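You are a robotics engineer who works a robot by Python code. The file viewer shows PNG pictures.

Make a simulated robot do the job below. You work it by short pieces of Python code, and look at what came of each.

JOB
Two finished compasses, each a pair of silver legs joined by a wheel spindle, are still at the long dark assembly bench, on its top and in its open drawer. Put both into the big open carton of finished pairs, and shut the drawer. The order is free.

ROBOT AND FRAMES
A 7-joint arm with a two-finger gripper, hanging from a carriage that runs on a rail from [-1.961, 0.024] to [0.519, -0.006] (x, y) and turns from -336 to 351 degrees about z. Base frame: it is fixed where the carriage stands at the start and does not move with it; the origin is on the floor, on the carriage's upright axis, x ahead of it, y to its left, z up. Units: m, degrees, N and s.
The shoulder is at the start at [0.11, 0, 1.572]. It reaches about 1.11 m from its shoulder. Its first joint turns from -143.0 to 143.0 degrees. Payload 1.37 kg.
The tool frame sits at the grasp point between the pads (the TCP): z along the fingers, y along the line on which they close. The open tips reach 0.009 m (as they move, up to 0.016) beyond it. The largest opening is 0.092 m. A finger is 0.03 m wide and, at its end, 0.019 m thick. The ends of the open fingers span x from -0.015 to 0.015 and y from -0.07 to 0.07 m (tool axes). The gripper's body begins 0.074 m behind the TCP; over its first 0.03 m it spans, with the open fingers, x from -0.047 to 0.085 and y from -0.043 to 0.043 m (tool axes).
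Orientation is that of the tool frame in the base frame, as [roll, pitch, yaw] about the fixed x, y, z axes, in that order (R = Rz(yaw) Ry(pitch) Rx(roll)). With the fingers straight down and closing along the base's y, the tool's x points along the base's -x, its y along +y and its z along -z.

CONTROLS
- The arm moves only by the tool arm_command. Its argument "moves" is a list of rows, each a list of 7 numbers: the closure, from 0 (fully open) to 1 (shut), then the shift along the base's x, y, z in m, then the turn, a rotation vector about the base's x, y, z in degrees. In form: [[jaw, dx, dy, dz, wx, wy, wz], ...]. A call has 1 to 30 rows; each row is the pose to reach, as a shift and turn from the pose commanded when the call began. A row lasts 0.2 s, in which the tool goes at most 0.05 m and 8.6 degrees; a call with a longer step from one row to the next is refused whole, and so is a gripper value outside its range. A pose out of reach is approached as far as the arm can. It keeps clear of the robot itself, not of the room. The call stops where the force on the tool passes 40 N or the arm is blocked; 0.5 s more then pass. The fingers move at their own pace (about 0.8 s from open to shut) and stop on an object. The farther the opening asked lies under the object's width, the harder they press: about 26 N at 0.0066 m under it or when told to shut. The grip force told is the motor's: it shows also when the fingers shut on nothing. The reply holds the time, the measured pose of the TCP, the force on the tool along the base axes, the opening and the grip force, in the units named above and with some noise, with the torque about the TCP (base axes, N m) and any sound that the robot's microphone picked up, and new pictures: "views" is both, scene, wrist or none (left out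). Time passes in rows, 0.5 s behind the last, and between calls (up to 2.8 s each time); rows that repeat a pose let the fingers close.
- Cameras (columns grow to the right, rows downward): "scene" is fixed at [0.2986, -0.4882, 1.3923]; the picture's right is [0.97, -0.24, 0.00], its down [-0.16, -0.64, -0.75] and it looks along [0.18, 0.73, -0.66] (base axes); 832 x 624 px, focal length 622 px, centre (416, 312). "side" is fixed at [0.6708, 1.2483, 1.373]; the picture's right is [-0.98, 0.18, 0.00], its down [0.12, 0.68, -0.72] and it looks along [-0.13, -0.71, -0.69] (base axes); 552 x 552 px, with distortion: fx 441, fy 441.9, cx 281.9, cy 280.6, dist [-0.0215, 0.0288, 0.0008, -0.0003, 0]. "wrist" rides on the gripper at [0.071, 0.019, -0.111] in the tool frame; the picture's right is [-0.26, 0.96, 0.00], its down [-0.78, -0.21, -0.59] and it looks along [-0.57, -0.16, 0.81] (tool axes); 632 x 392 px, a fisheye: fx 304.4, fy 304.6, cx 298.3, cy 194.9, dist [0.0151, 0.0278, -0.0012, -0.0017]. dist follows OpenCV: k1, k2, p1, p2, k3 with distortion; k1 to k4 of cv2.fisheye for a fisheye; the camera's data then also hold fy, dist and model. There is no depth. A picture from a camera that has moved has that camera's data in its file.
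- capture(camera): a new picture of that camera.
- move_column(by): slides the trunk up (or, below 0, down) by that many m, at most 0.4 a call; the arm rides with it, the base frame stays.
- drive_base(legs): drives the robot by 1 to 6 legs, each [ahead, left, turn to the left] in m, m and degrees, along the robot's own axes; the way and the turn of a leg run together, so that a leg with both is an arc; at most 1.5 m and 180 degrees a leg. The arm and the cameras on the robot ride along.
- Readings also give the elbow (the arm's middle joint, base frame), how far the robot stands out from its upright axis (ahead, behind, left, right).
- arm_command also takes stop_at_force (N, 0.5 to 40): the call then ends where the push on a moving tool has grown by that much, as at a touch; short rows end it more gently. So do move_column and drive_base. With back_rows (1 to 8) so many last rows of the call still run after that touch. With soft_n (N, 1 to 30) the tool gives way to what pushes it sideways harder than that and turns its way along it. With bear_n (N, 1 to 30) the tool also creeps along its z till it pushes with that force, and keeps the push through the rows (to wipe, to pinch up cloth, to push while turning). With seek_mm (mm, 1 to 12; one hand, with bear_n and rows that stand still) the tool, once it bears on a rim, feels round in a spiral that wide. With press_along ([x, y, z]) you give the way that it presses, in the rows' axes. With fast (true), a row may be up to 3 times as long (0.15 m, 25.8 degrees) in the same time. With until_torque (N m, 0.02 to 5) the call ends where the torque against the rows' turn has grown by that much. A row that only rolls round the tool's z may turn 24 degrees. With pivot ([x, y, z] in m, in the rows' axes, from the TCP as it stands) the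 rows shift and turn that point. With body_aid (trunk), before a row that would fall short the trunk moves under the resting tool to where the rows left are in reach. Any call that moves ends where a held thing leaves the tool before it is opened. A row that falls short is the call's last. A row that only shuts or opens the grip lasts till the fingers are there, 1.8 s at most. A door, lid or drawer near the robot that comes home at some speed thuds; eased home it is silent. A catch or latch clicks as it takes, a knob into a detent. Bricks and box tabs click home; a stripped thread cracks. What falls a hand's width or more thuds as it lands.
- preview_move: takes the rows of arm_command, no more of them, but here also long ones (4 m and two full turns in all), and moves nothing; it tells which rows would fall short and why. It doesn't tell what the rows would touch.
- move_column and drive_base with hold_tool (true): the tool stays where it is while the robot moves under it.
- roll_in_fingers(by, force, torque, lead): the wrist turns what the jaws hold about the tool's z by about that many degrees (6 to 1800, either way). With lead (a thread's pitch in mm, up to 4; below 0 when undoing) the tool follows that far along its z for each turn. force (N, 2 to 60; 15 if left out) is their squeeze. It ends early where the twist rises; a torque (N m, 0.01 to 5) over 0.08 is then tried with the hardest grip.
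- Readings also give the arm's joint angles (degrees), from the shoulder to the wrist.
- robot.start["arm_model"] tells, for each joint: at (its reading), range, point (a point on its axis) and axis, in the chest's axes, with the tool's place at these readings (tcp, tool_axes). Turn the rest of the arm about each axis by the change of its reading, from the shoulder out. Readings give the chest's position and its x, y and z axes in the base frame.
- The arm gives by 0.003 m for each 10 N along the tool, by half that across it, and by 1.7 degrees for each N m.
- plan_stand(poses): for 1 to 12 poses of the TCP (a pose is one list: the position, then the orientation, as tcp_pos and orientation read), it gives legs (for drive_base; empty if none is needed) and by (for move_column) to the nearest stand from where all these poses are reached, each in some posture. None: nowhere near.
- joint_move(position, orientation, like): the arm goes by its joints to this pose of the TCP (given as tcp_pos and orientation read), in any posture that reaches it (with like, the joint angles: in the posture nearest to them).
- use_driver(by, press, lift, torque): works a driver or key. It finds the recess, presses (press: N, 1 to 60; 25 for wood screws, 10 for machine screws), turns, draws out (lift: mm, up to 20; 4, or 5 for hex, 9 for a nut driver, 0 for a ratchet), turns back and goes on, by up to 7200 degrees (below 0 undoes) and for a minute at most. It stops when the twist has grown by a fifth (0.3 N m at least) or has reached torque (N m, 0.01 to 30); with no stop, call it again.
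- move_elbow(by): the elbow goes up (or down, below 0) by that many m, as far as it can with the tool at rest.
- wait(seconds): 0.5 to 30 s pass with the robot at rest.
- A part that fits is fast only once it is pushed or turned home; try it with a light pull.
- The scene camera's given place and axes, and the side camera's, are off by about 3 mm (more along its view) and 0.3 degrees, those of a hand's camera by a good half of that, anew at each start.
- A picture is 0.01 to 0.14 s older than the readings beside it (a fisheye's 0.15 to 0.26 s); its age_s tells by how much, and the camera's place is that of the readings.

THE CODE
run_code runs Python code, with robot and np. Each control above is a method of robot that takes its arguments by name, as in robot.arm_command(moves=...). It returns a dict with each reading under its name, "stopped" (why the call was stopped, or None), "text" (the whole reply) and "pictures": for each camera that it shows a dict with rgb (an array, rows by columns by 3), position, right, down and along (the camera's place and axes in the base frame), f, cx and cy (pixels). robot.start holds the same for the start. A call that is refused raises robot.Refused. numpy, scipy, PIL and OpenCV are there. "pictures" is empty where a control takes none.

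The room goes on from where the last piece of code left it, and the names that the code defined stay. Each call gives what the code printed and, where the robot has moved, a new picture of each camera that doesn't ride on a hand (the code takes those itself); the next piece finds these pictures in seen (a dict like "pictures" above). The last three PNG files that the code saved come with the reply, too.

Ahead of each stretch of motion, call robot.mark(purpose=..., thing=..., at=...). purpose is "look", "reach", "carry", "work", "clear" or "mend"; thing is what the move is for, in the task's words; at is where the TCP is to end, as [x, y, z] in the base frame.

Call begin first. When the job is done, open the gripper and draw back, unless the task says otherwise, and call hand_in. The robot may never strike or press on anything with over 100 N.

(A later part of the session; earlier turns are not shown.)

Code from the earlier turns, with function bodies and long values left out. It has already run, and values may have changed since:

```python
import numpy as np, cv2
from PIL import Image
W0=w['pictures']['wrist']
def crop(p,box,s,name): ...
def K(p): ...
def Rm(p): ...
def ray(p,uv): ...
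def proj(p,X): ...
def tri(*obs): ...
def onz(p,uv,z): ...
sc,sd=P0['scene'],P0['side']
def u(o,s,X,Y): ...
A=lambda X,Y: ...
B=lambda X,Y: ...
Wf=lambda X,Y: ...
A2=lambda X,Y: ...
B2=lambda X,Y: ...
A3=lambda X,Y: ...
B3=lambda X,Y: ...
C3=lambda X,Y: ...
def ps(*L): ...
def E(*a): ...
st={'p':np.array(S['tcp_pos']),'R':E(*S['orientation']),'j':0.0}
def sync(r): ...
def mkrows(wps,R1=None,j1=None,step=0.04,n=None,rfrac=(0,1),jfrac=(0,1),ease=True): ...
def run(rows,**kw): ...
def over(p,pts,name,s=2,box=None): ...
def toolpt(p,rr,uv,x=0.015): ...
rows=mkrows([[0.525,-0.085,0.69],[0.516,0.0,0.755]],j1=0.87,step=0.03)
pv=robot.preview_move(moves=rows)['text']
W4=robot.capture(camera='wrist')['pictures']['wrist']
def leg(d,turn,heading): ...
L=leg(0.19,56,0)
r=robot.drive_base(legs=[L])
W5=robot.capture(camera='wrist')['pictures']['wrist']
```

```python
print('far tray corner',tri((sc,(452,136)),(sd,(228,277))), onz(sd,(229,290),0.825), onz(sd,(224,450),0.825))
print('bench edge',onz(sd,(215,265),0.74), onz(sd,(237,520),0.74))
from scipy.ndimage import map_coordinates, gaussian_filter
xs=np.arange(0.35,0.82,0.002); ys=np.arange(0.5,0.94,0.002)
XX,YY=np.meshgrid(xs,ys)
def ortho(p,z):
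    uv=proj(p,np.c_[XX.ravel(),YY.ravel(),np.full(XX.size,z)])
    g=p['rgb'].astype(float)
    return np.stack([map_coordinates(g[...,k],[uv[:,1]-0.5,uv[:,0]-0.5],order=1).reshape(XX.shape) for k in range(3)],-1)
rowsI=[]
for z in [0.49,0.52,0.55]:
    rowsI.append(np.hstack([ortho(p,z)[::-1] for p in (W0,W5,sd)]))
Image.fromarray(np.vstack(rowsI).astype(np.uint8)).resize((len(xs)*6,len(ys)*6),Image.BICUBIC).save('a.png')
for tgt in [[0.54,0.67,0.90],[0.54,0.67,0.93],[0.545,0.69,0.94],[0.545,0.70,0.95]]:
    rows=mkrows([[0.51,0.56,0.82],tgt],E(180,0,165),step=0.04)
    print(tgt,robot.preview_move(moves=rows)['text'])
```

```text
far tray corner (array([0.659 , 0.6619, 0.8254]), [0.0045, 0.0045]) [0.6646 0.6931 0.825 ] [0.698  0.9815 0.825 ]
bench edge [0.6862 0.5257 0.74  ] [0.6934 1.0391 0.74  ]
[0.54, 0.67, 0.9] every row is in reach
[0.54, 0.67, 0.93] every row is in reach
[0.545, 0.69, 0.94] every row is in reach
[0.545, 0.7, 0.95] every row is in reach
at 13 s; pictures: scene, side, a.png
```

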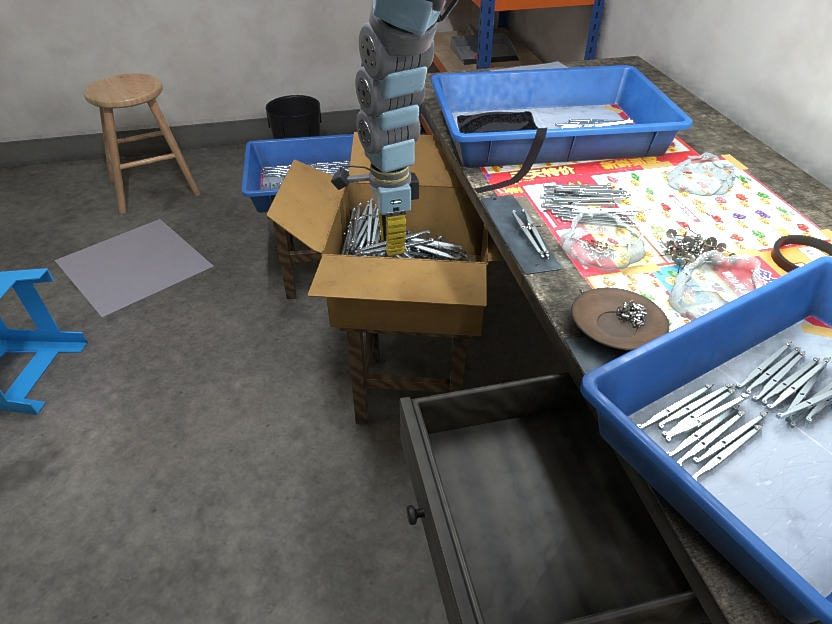

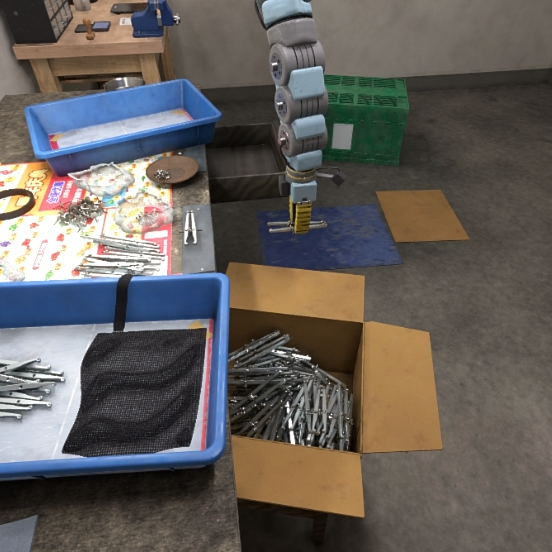

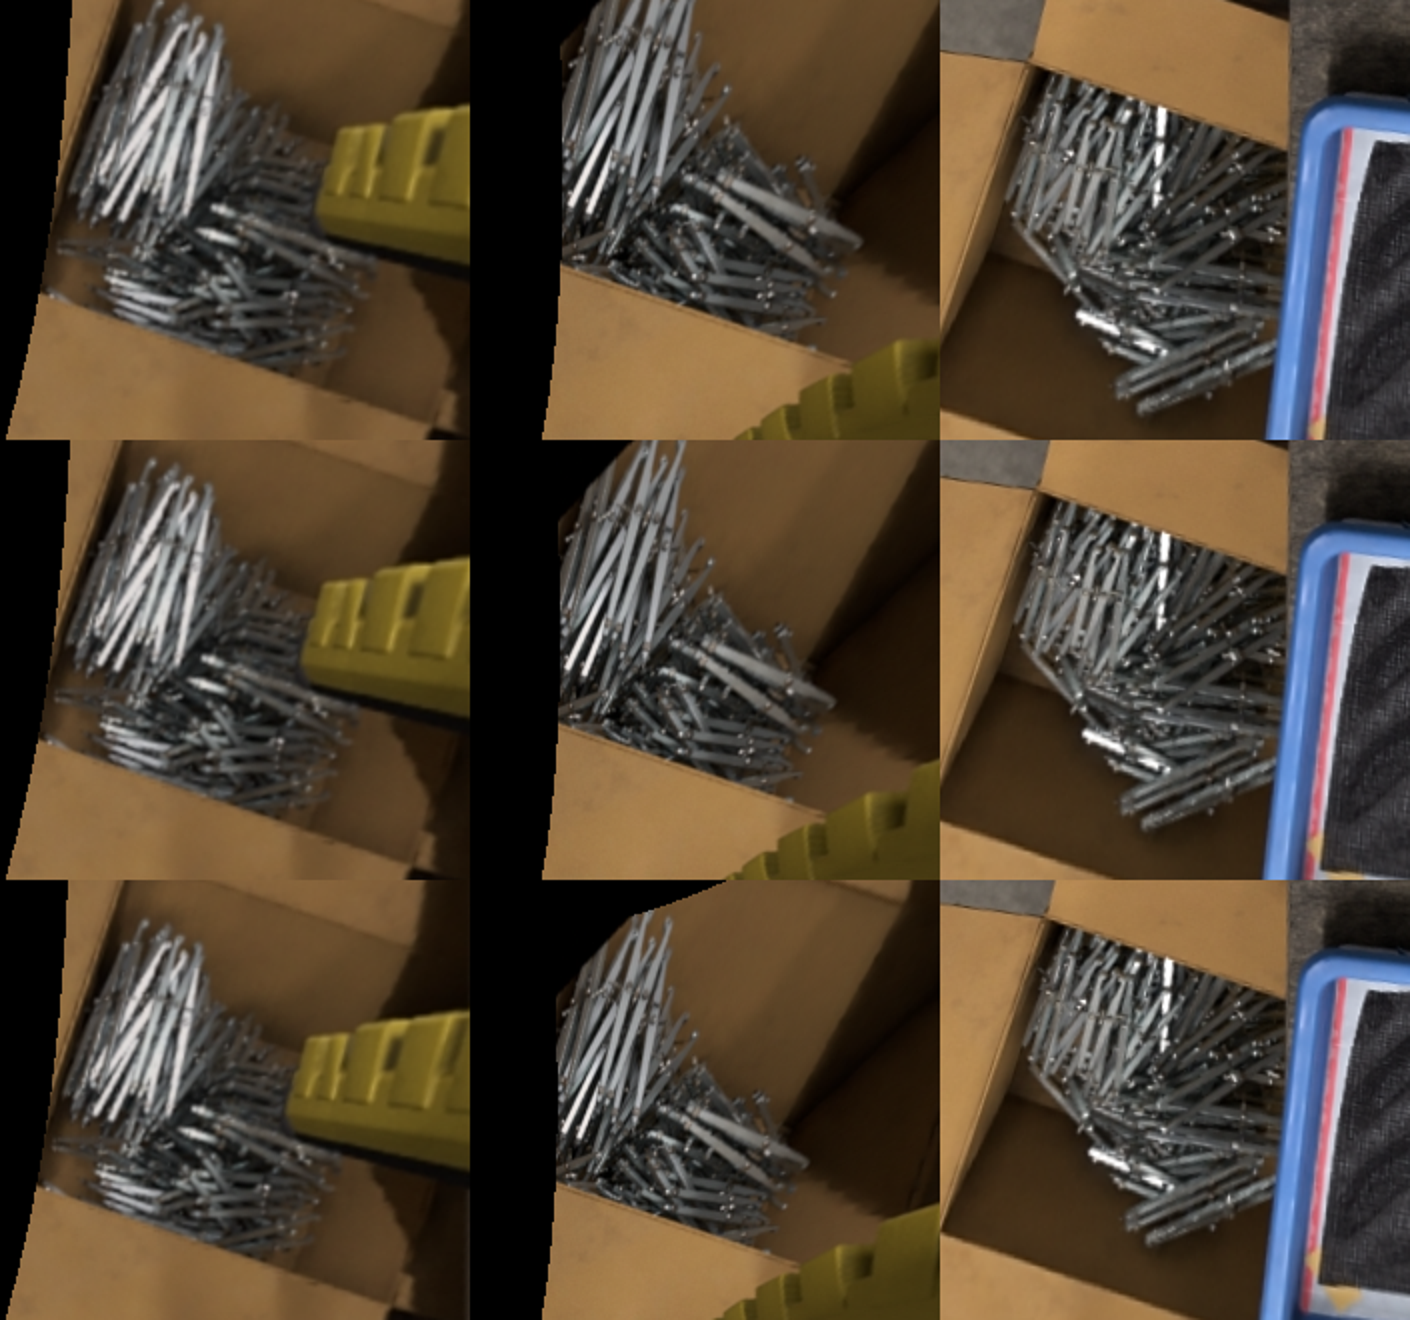

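```python
rows=mkrows([[0.513,0.54,0.815],[0.545,0.652,0.92]],E(180,0,168),step=0.04)
pv=robot.preview_move(moves=rows)['text']; print(pv)
assert pv.startswith('every')
robot.mark(purpose='carry',thing='compass from the drawer to the carton',at=[0.545,0.652,0.51])
r=run(rows)
W6=robot.capture(camera='wrist')['pictures']['wrist']; over(W6,[[0.545,0.652,z] for z in (0.45,0.5,0.55)],'w.png')
```

```text
every row is in reach
time: 15.7
tcp_pos: [0.5463, 0.6526, 0.9217]
orientation: [179.6, 0.1, 168.0]
ft_force: [-0.1, 0.1, -1.3]
torque: [0.01, -0.03, 0.0]
grip_width: 0.0178
grip_force: 28.1
joint angles: [32.4, 23.6, -24.6, -0.8, -15.0, -24.8, 87.5]
elbow: [0.4942, 0.4532, 1.2706]
joints allow a turn about the tool's z of: [90.0, -260.0]
trunk travel left (down, up): [-0.405, 0.176]
robot x, y, heading: [0.1921, -0.0036, 56.2]
stands out: [0.804, 0.14, 0.168, 0.16]
chest position: [0.1919, -0.0024, 1.4888]
chest axes: [[0.5554, 0.8316, -0.0001], [-0.8316, 0.5554, 0.0], [0.0001, 0.0, 1.0]]
cmd [0.545 0.652 0.92 ] [180.   0. 168.]
at 16 s; pictures: scene, side, w.png
```

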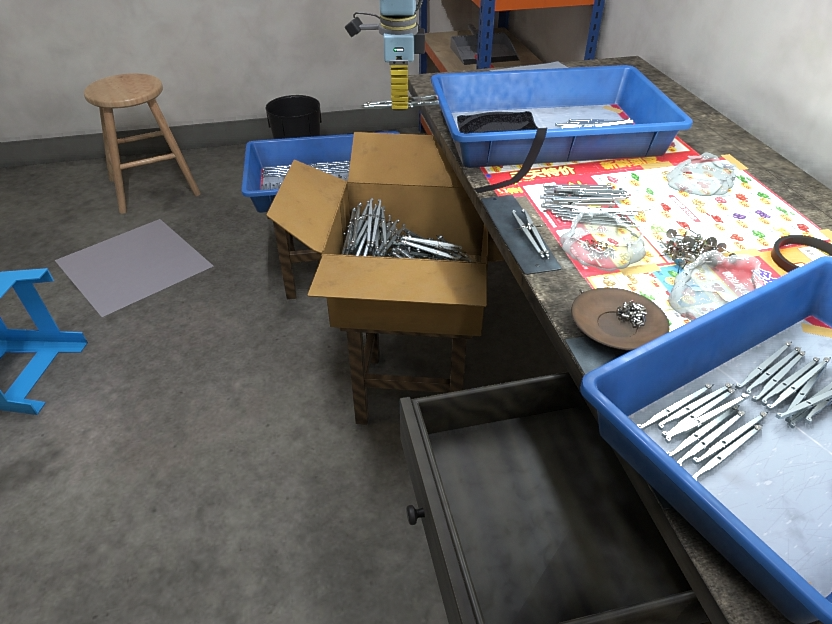

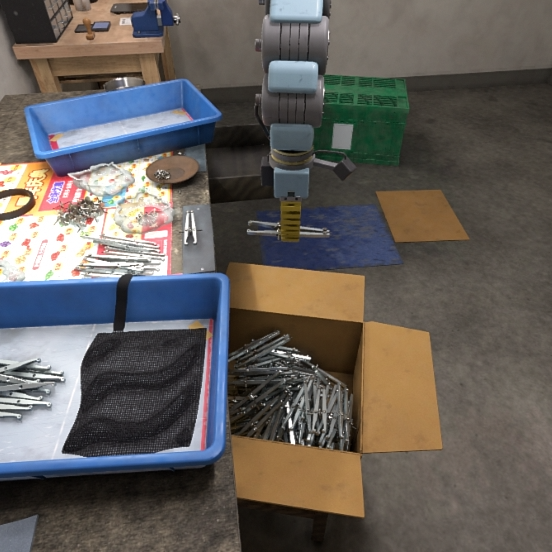

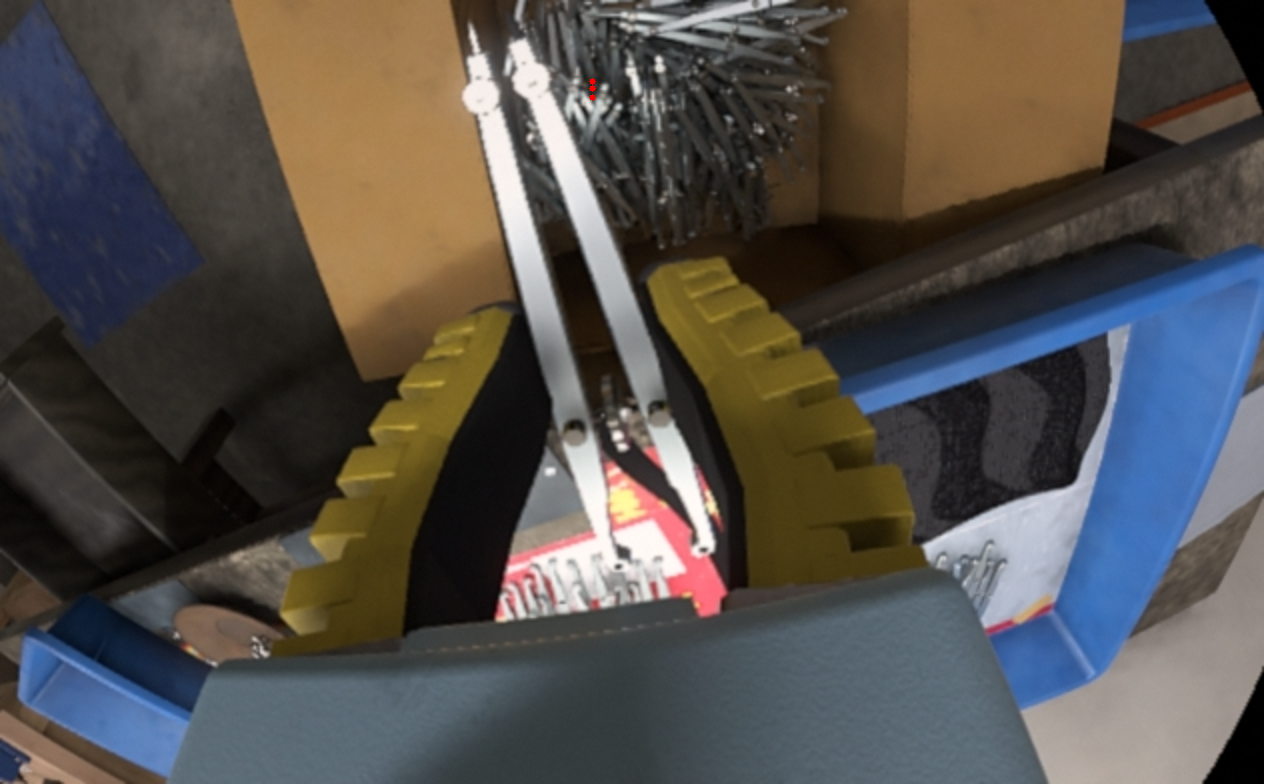

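```python
r=robot.move_column(by=-0.335); print(r['text']); sync(r)
W7=robot.capture(camera='wrist')['pictures']['wrist']; over(W7,[[0.545,0.652,z] for z in (0.45,0.5,0.55)],'w.png')
rowsI=[]
for z in [0.47,0.50,0.53]:
    rowsI.append(np.hstack([ortho(p,z)[::-1] for p in (W6,W7,sd)]))
Image.fromarray(np.vstack(rowsI).astype(np.uint8)).resize((len(xs)*6,len(ys)*6),Image.BICUBIC).save('a.png')
for dz in (-0.05,-0.07,-0.09): print(dz,robot.preview_move(moves=[[0.87,0,0,dz,0,0,0]])['text'])
```

```text
time: 20.5
tcp_pos: [0.5485, 0.6518, 0.5874]
orientation: [179.7, 0.1, 167.9]
ft_force: [-0.3, 0.4, -0.6]
torque: [-0.01, 0.01, -0.01]
grip_width: 0.0178
grip_force: 27.8
joint angles: [32.6, 23.5, -24.7, -0.5, -15.3, -25.1, 87.2]
elbow: [0.4915, 0.4502, 0.9371]
trunk travel left (down, up): [-0.07, 0.511]
robot x, y, heading: [0.1921, -0.0036, 56.2]
stands out: [0.804, 0.14, 0.166, 0.16]
chest position: [0.1925, -0.0033, 1.1526]
chest axes: [[0.5554, 0.8316, 0.0001], [-0.8316, 0.5554, 0.0], [-0.0001, -0.0001, 1.0]]
-0.05 every row is in reach
-0.07 every row is in reach
-0.09 every row is in reach
at 21 s; pictures: scene, side, w.png, a.png
```

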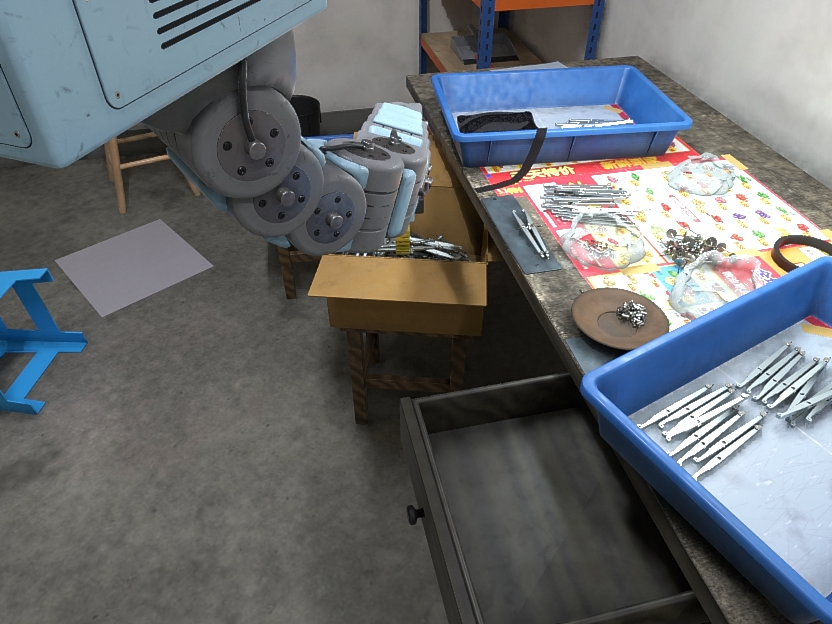

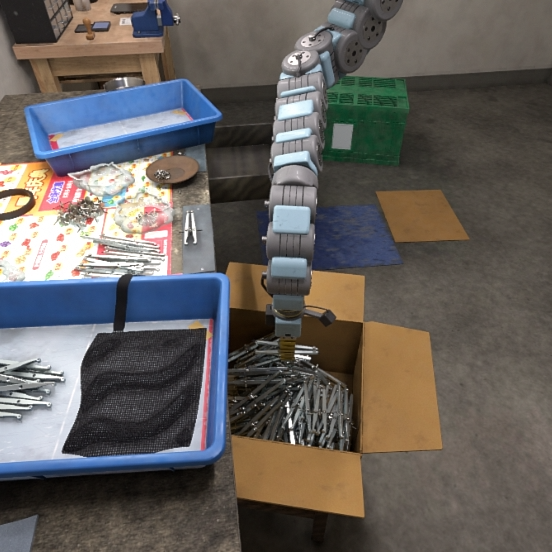

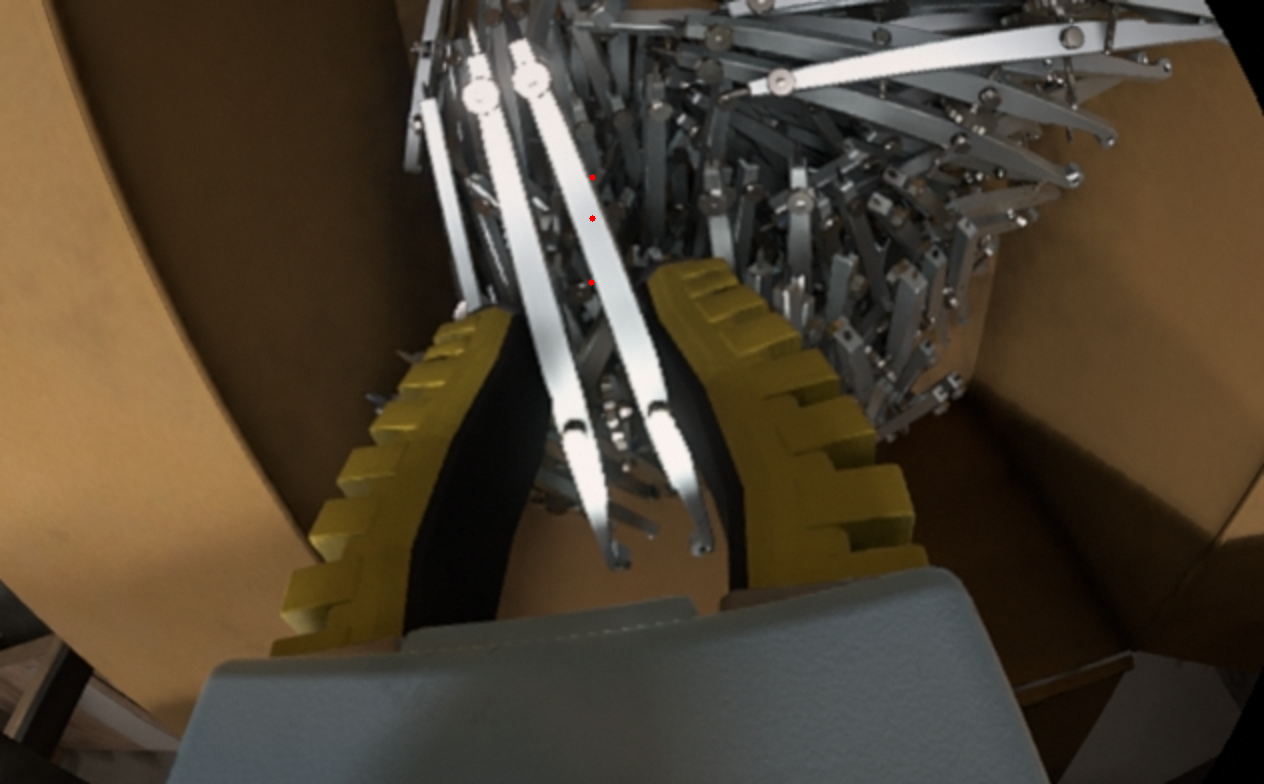

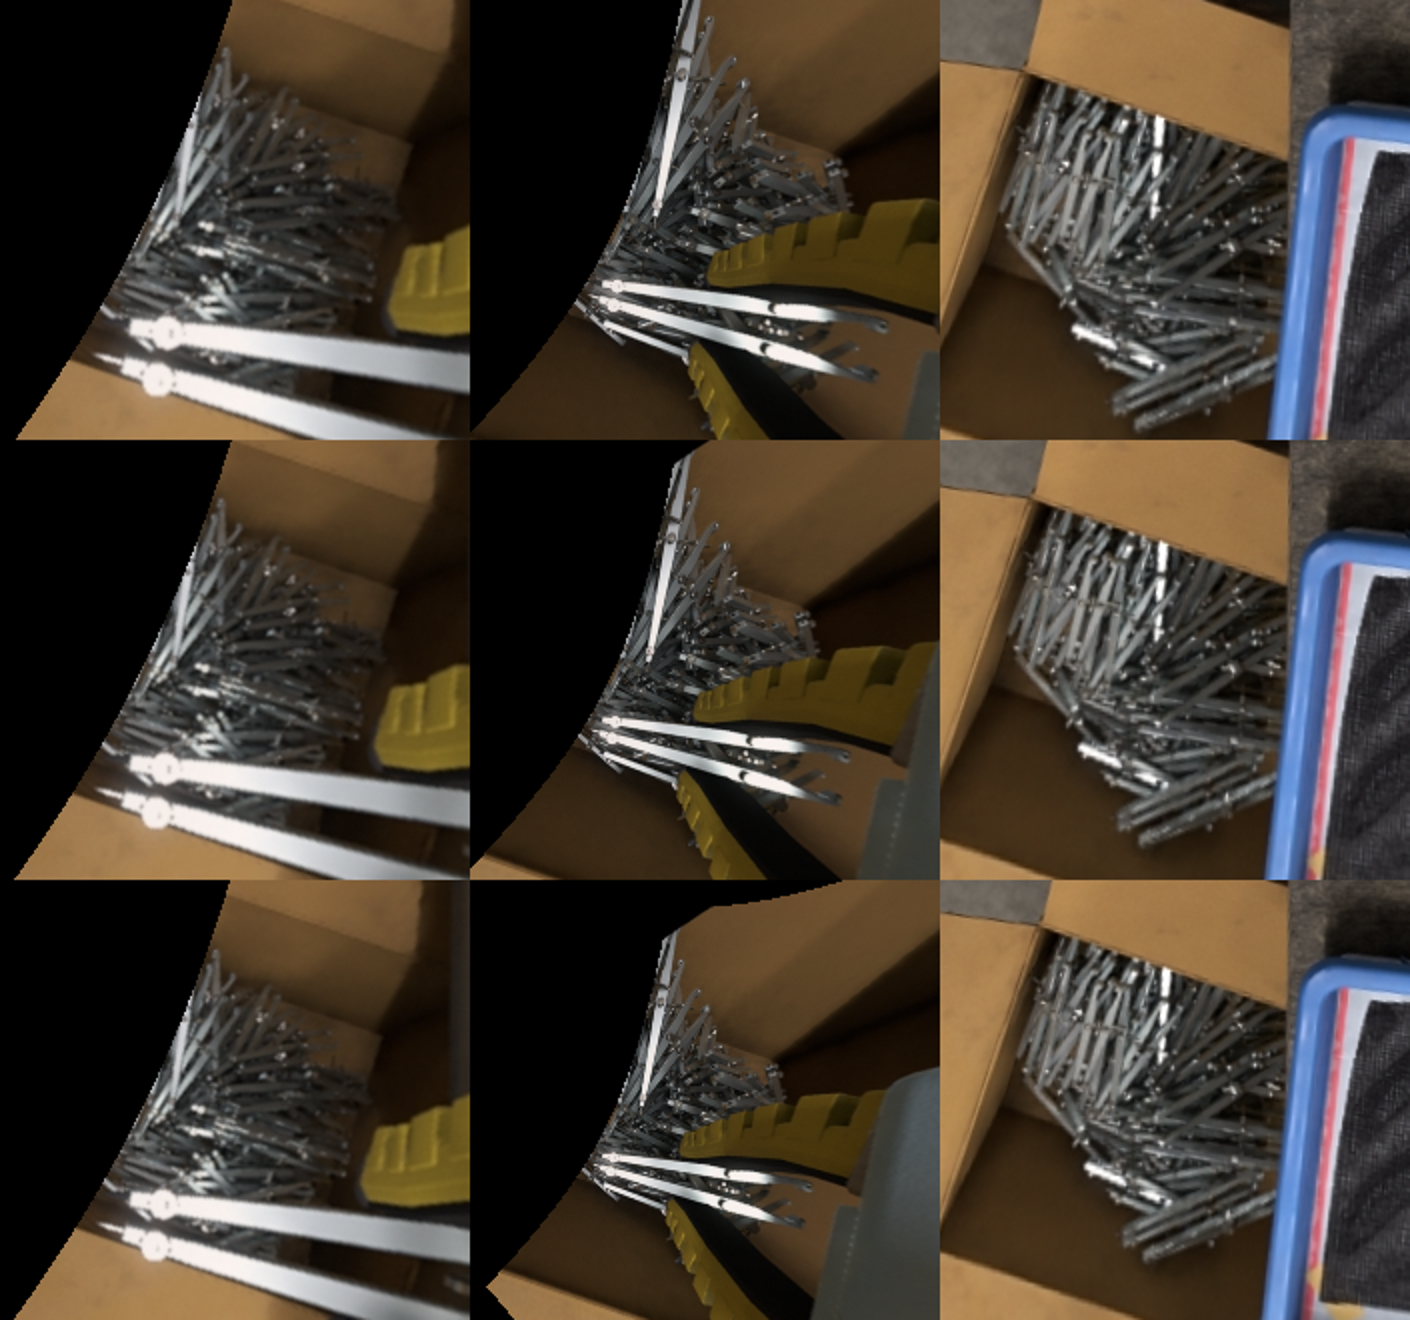

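```python
tg=st['p']+[0,0,-0.09]
rows=mkrows([tg],step=0.005,ease=False)
r=run(rows,stop_at_force=2.5)
W8=robot.capture(camera='wrist')['pictures']['wrist']; over(W8,[],'w.png')
c=robot.capture(camera='side')['pictures']['side']; over(c,[],'a.png',5,(210,280,400,470))
```

```text
time: 22.3
tcp_pos: [0.5468, 0.6512, 0.5632]
orientation: [179.7, 0.1, 168.0]
ft_force: [-0.7, -1.1, -1.0]
torque: [-0.01, -0.03, -0.02]
grip_width: 0.0178
grip_force: 27.5
joint angles: [28.9, 22.7, -22.1, -0.1, -15.9, -24.6, 86.0]
elbow: [0.4904, 0.453, 0.918]
joints allow a turn about the tool's z of: [90.0, -250.0]
trunk travel left (down, up): [-0.07, 0.511]
robot x, y, heading: [0.1921, -0.0036, 56.2]
stands out: [0.802, 0.14, 0.167, 0.148]
chest position: [0.1924, -0.0034, 1.1526]
chest axes: [[0.5554, 0.8316, 0.0], [-0.8316, 0.5554, 0.0001], [0.0001, 0.0, 1.0]]
stopped in row 6: the force on the tool changed by as much as was asked; the commanded pose now lies on the row's line, as far along as the tool got
cmd [0.5468 0.6512 0.5632] [179.7   0.1 168. ]
at 23 s; pictures: scene, side, w.png, a.png
```

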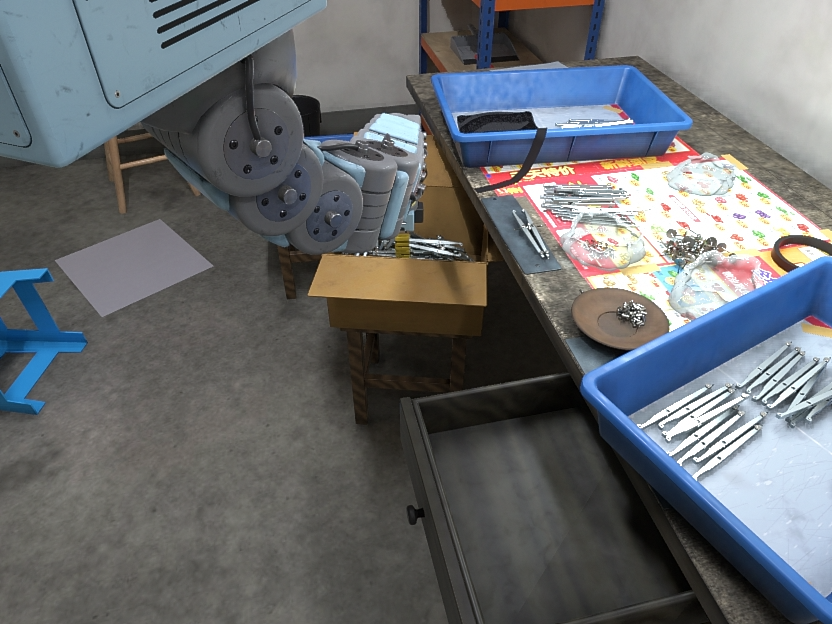

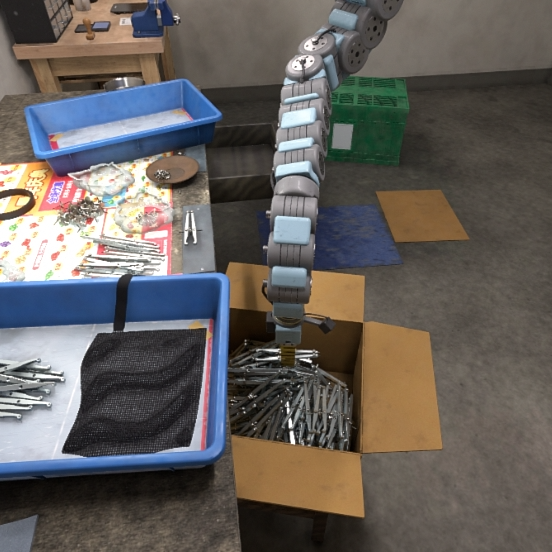

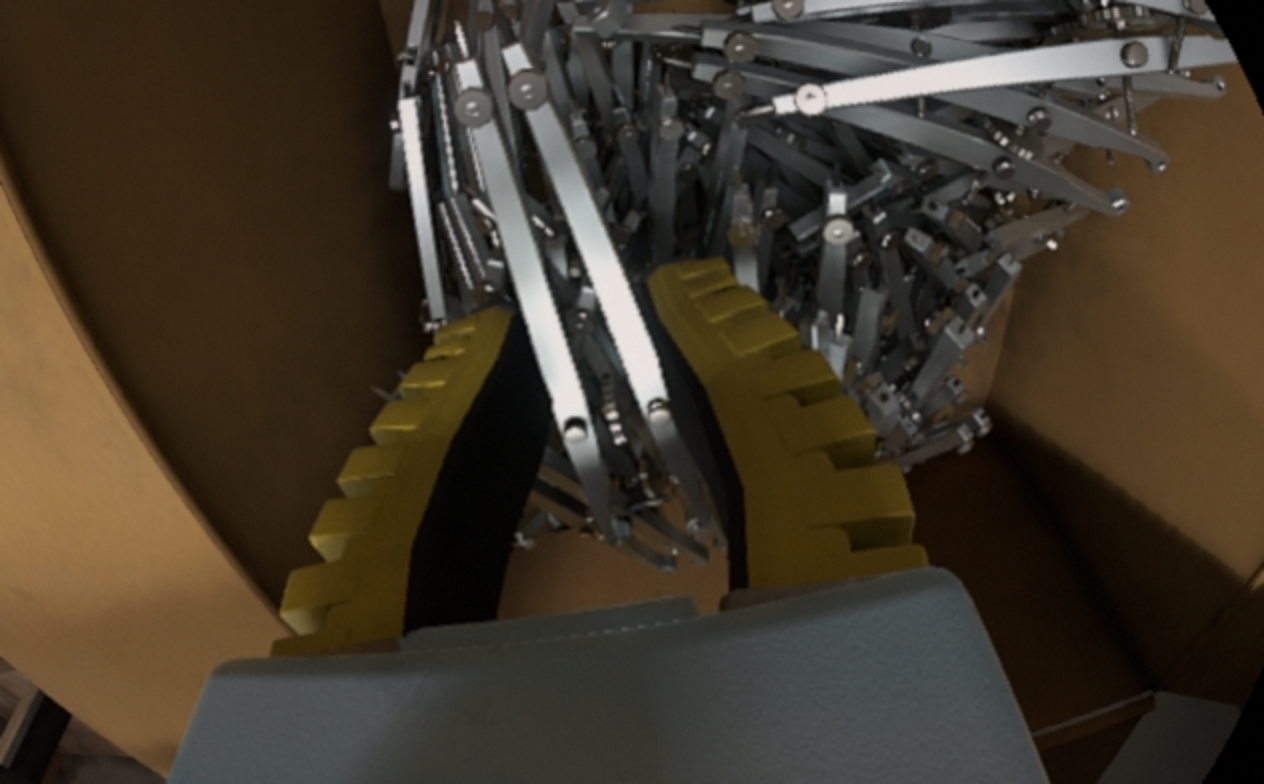

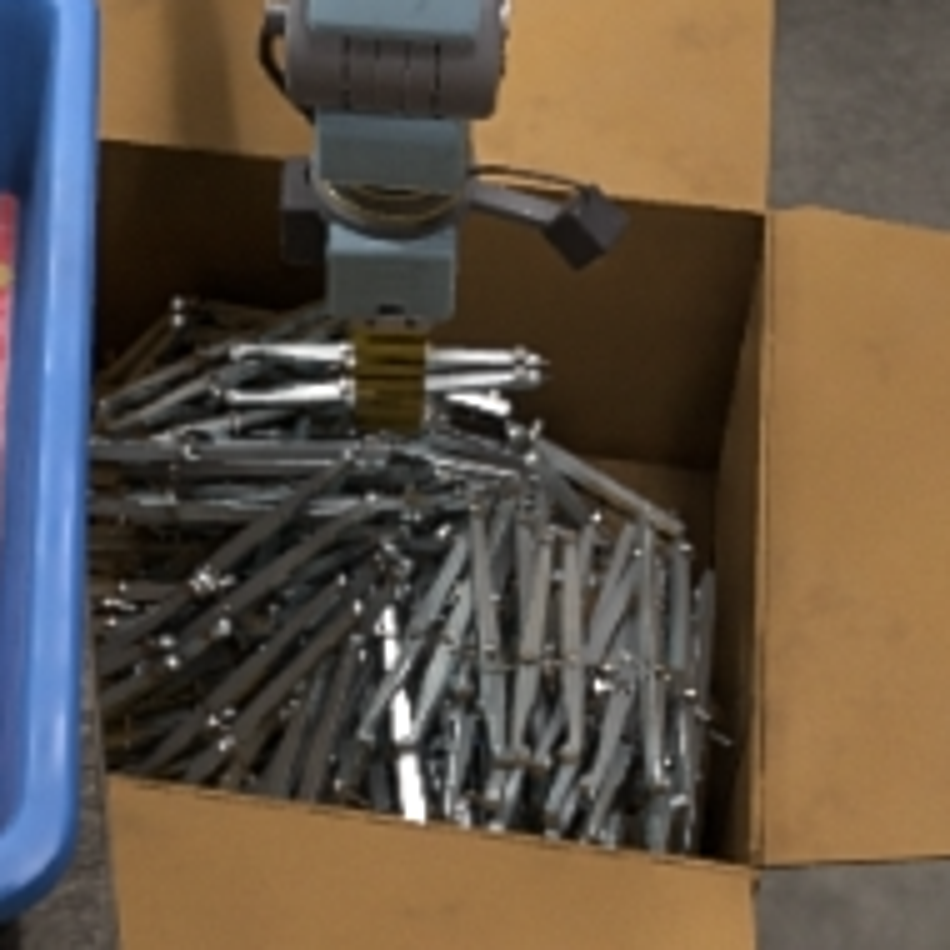

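```python
over(sd,[],'b.png',5,(210,280,400,470))
a=np.array(Image.open('b.png'));b=np.array(Image.open('a.png'))
Image.fromarray(np.hstack([a,b])).save('c.png')
c2=robot.capture(camera='scene')['pictures']['scene']
over(sc,[],'b.png',7,(370,190,490,280));over(c2,[],'a.png',7,(370,190,490,280))
Image.fromarray(np.hstack([np.array(Image.open('b.png')),np.array(Image.open('a.png'))])).save('d.png')
Image.open('c.png').save('e.png')
D=lambda X,Y:u((210,280),5,X,Y)
for a,b in [((474,107),(520,358)),((528,90),(527,376)),((620,535),(238,352)),((697,523),(225,396))]: print(tri((W8,Wf(*a)),(c,D(*b))))
```

```text
(array([0.488 , 0.6552, 0.5566]), [0.0005, 0.0005])
(array([0.4889, 0.6667, 0.5593]), [0.0008, 0.0008])
(array([0.6145, 0.6236, 0.5492]), [0.0007, 0.0007])
(array([0.6236, 0.646 , 0.5471]), [0.001, 0.001])
at 23 s; pictures: a.png, d.png, e.png
```

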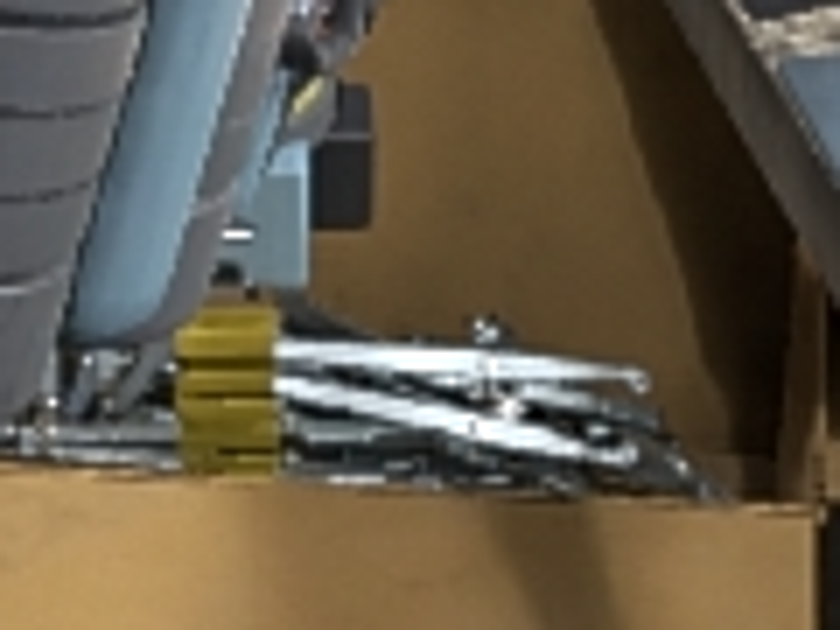

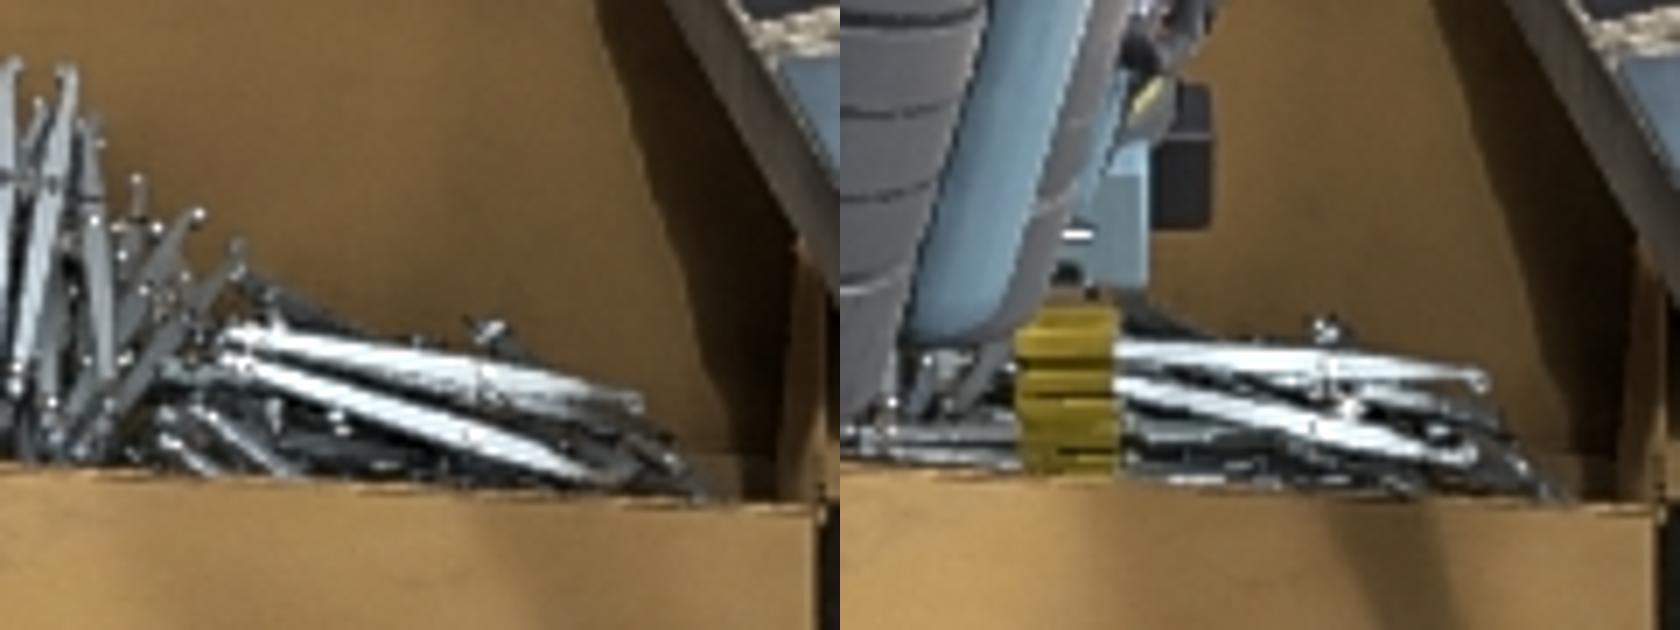

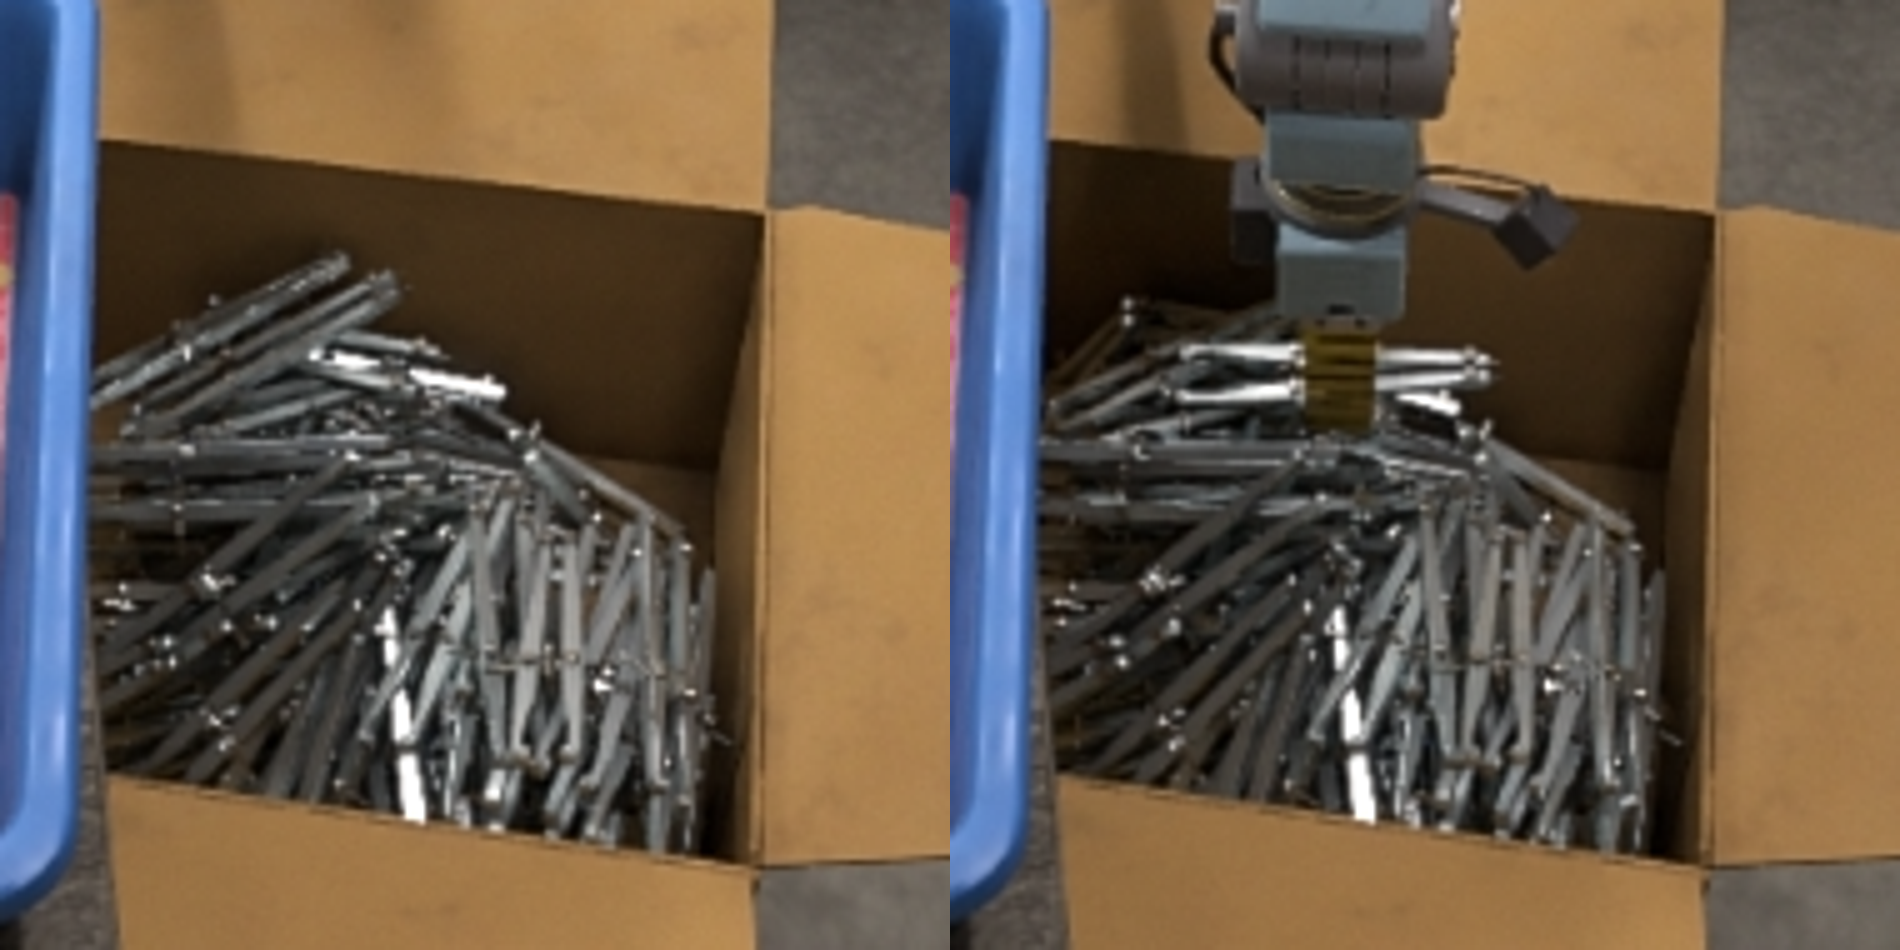

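```python
robot.mark(purpose='clear',thing='compass in the carton',at=[0.547,0.651,0.83])
r=run([[0.72,0,0,0,0,0,0],[0.58,0,0,0.001,0,0,0]])
W9=robot.capture(camera='wrist')['pictures']['wrist']; over(W9,[],'w.png')
c9=robot.capture(camera='side')['pictures']['side']; over(c9,[],'a.png',5,(210,280,400,470))
```

```text
time: 23.6
tcp_pos: [0.5466, 0.6505, 0.5647]
orientation: [179.7, 0.1, 168.0]
ft_force: [-0.9, -1.6, 0.1]
torque: [-0.01, 0.0, 0.0]
grip_width: 0.0396
grip_force: 2.2
joint angles: [28.9, 22.7, -22.1, -0.1, -15.8, -24.6, 85.9]
elbow: [0.4904, 0.453, 0.918]
joints allow a turn about the tool's z of: [90.0, -250.0]
trunk travel left (down, up): [-0.07, 0.511]
robot x, y, heading: [0.1921, -0.0036, 56.2]
stands out: [0.803, 0.14, 0.167, 0.149]
chest position: [0.1924, -0.0034, 1.1526]
chest axes: [[0.5554, 0.8316, 0.0], [-0.8316, 0.5554, 0.0], [0.0, 0.0, 1.0]]
cmd [0.5468 0.6512 0.5642] [179.7   0.1 168. ]
at 24 s; pictures: scene, side, w.png, a.png
```

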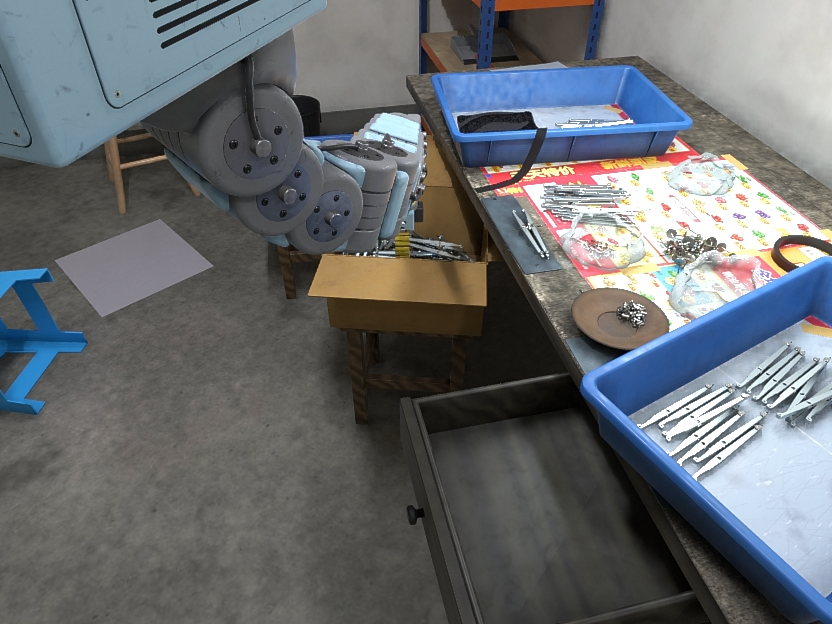

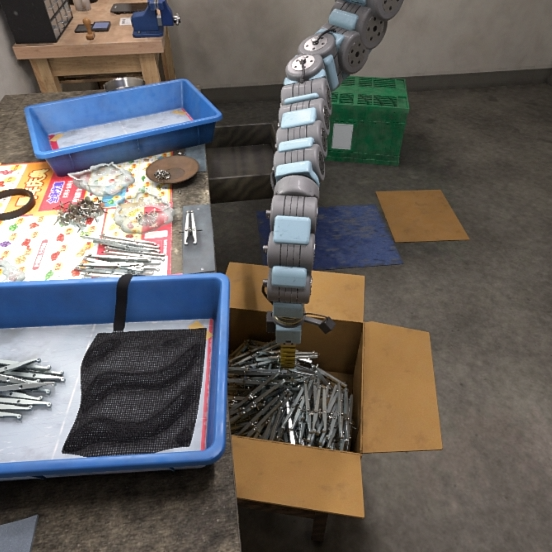

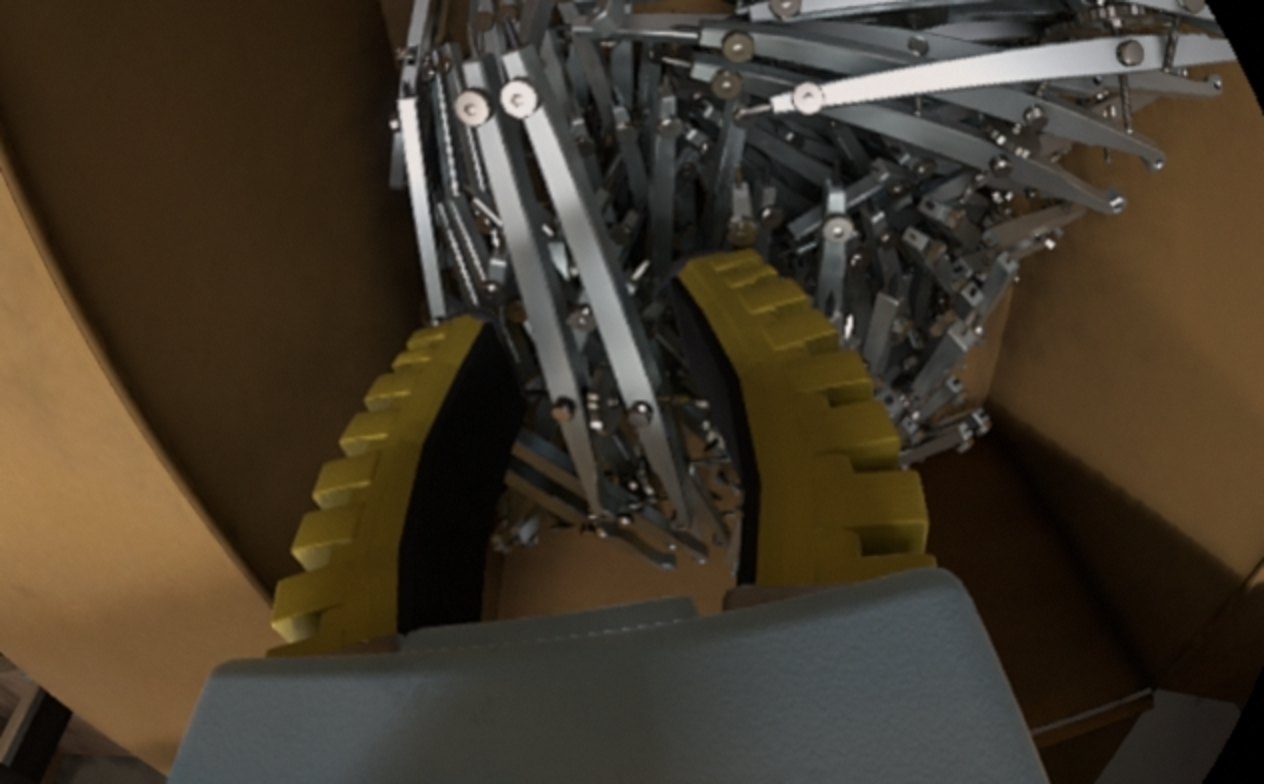

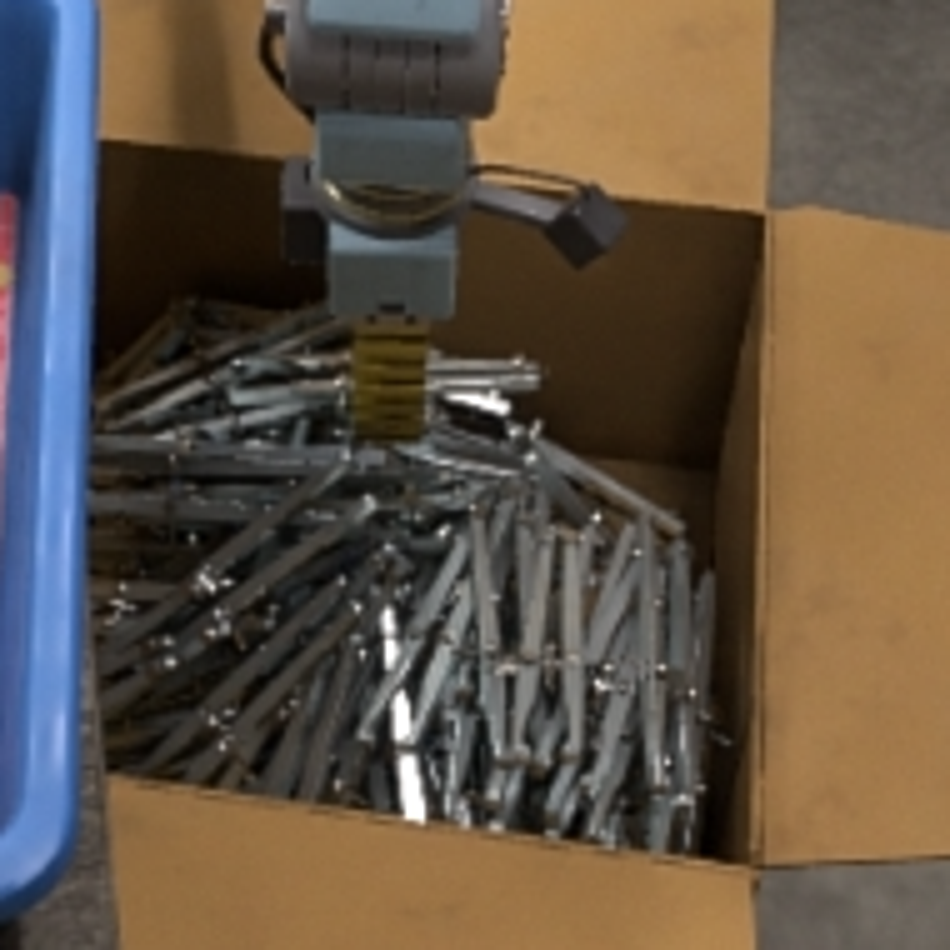

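```python
r=robot.move_column(by=0.265); print(r['text']); sync(r)
W10=robot.capture(camera='wrist')['pictures']['wrist']; over(W10,[],'a.png')
g2=np.array([0.7328,0.4105-0.0205]); yaw2=89.5
rows=mkrows([[0.605,0.505,0.826],[0.69,0.405,0.815],[*g2,0.795]],E(180,0,yaw2),0.48,rfrac=(0,0.9),step=0.04)
pv=robot.preview_move(moves=rows)['text']; print(pv,len(rows))
```

```text
time: 27.5
tcp_pos: [0.5477, 0.6514, 0.83]
orientation: [179.7, 0.1, 168.0]
ft_force: [-0.1, 0.4, 0.0]
torque: [0.02, -0.02, -0.03]
grip_width: 0.0403
grip_force: 2.4
joint angles: [28.7, 22.6, -22.0, -0.1, -15.8, -24.6, 85.8]
elbow: [0.4879, 0.4531, 1.1814]
trunk travel left (down, up): [-0.335, 0.246]
robot x, y, heading: [0.1921, -0.0036, 56.2]
stands out: [0.803, 0.14, 0.167, 0.148]
chest position: [0.1927, -0.0018, 1.4184]
chest axes: [[0.5554, 0.8316, 0.0], [-0.8316, 0.5554, 0.0], [0.0, 0.0, 1.0]]
every row is in reach 14
at 27 s; pictures: scene, side, a.png
```

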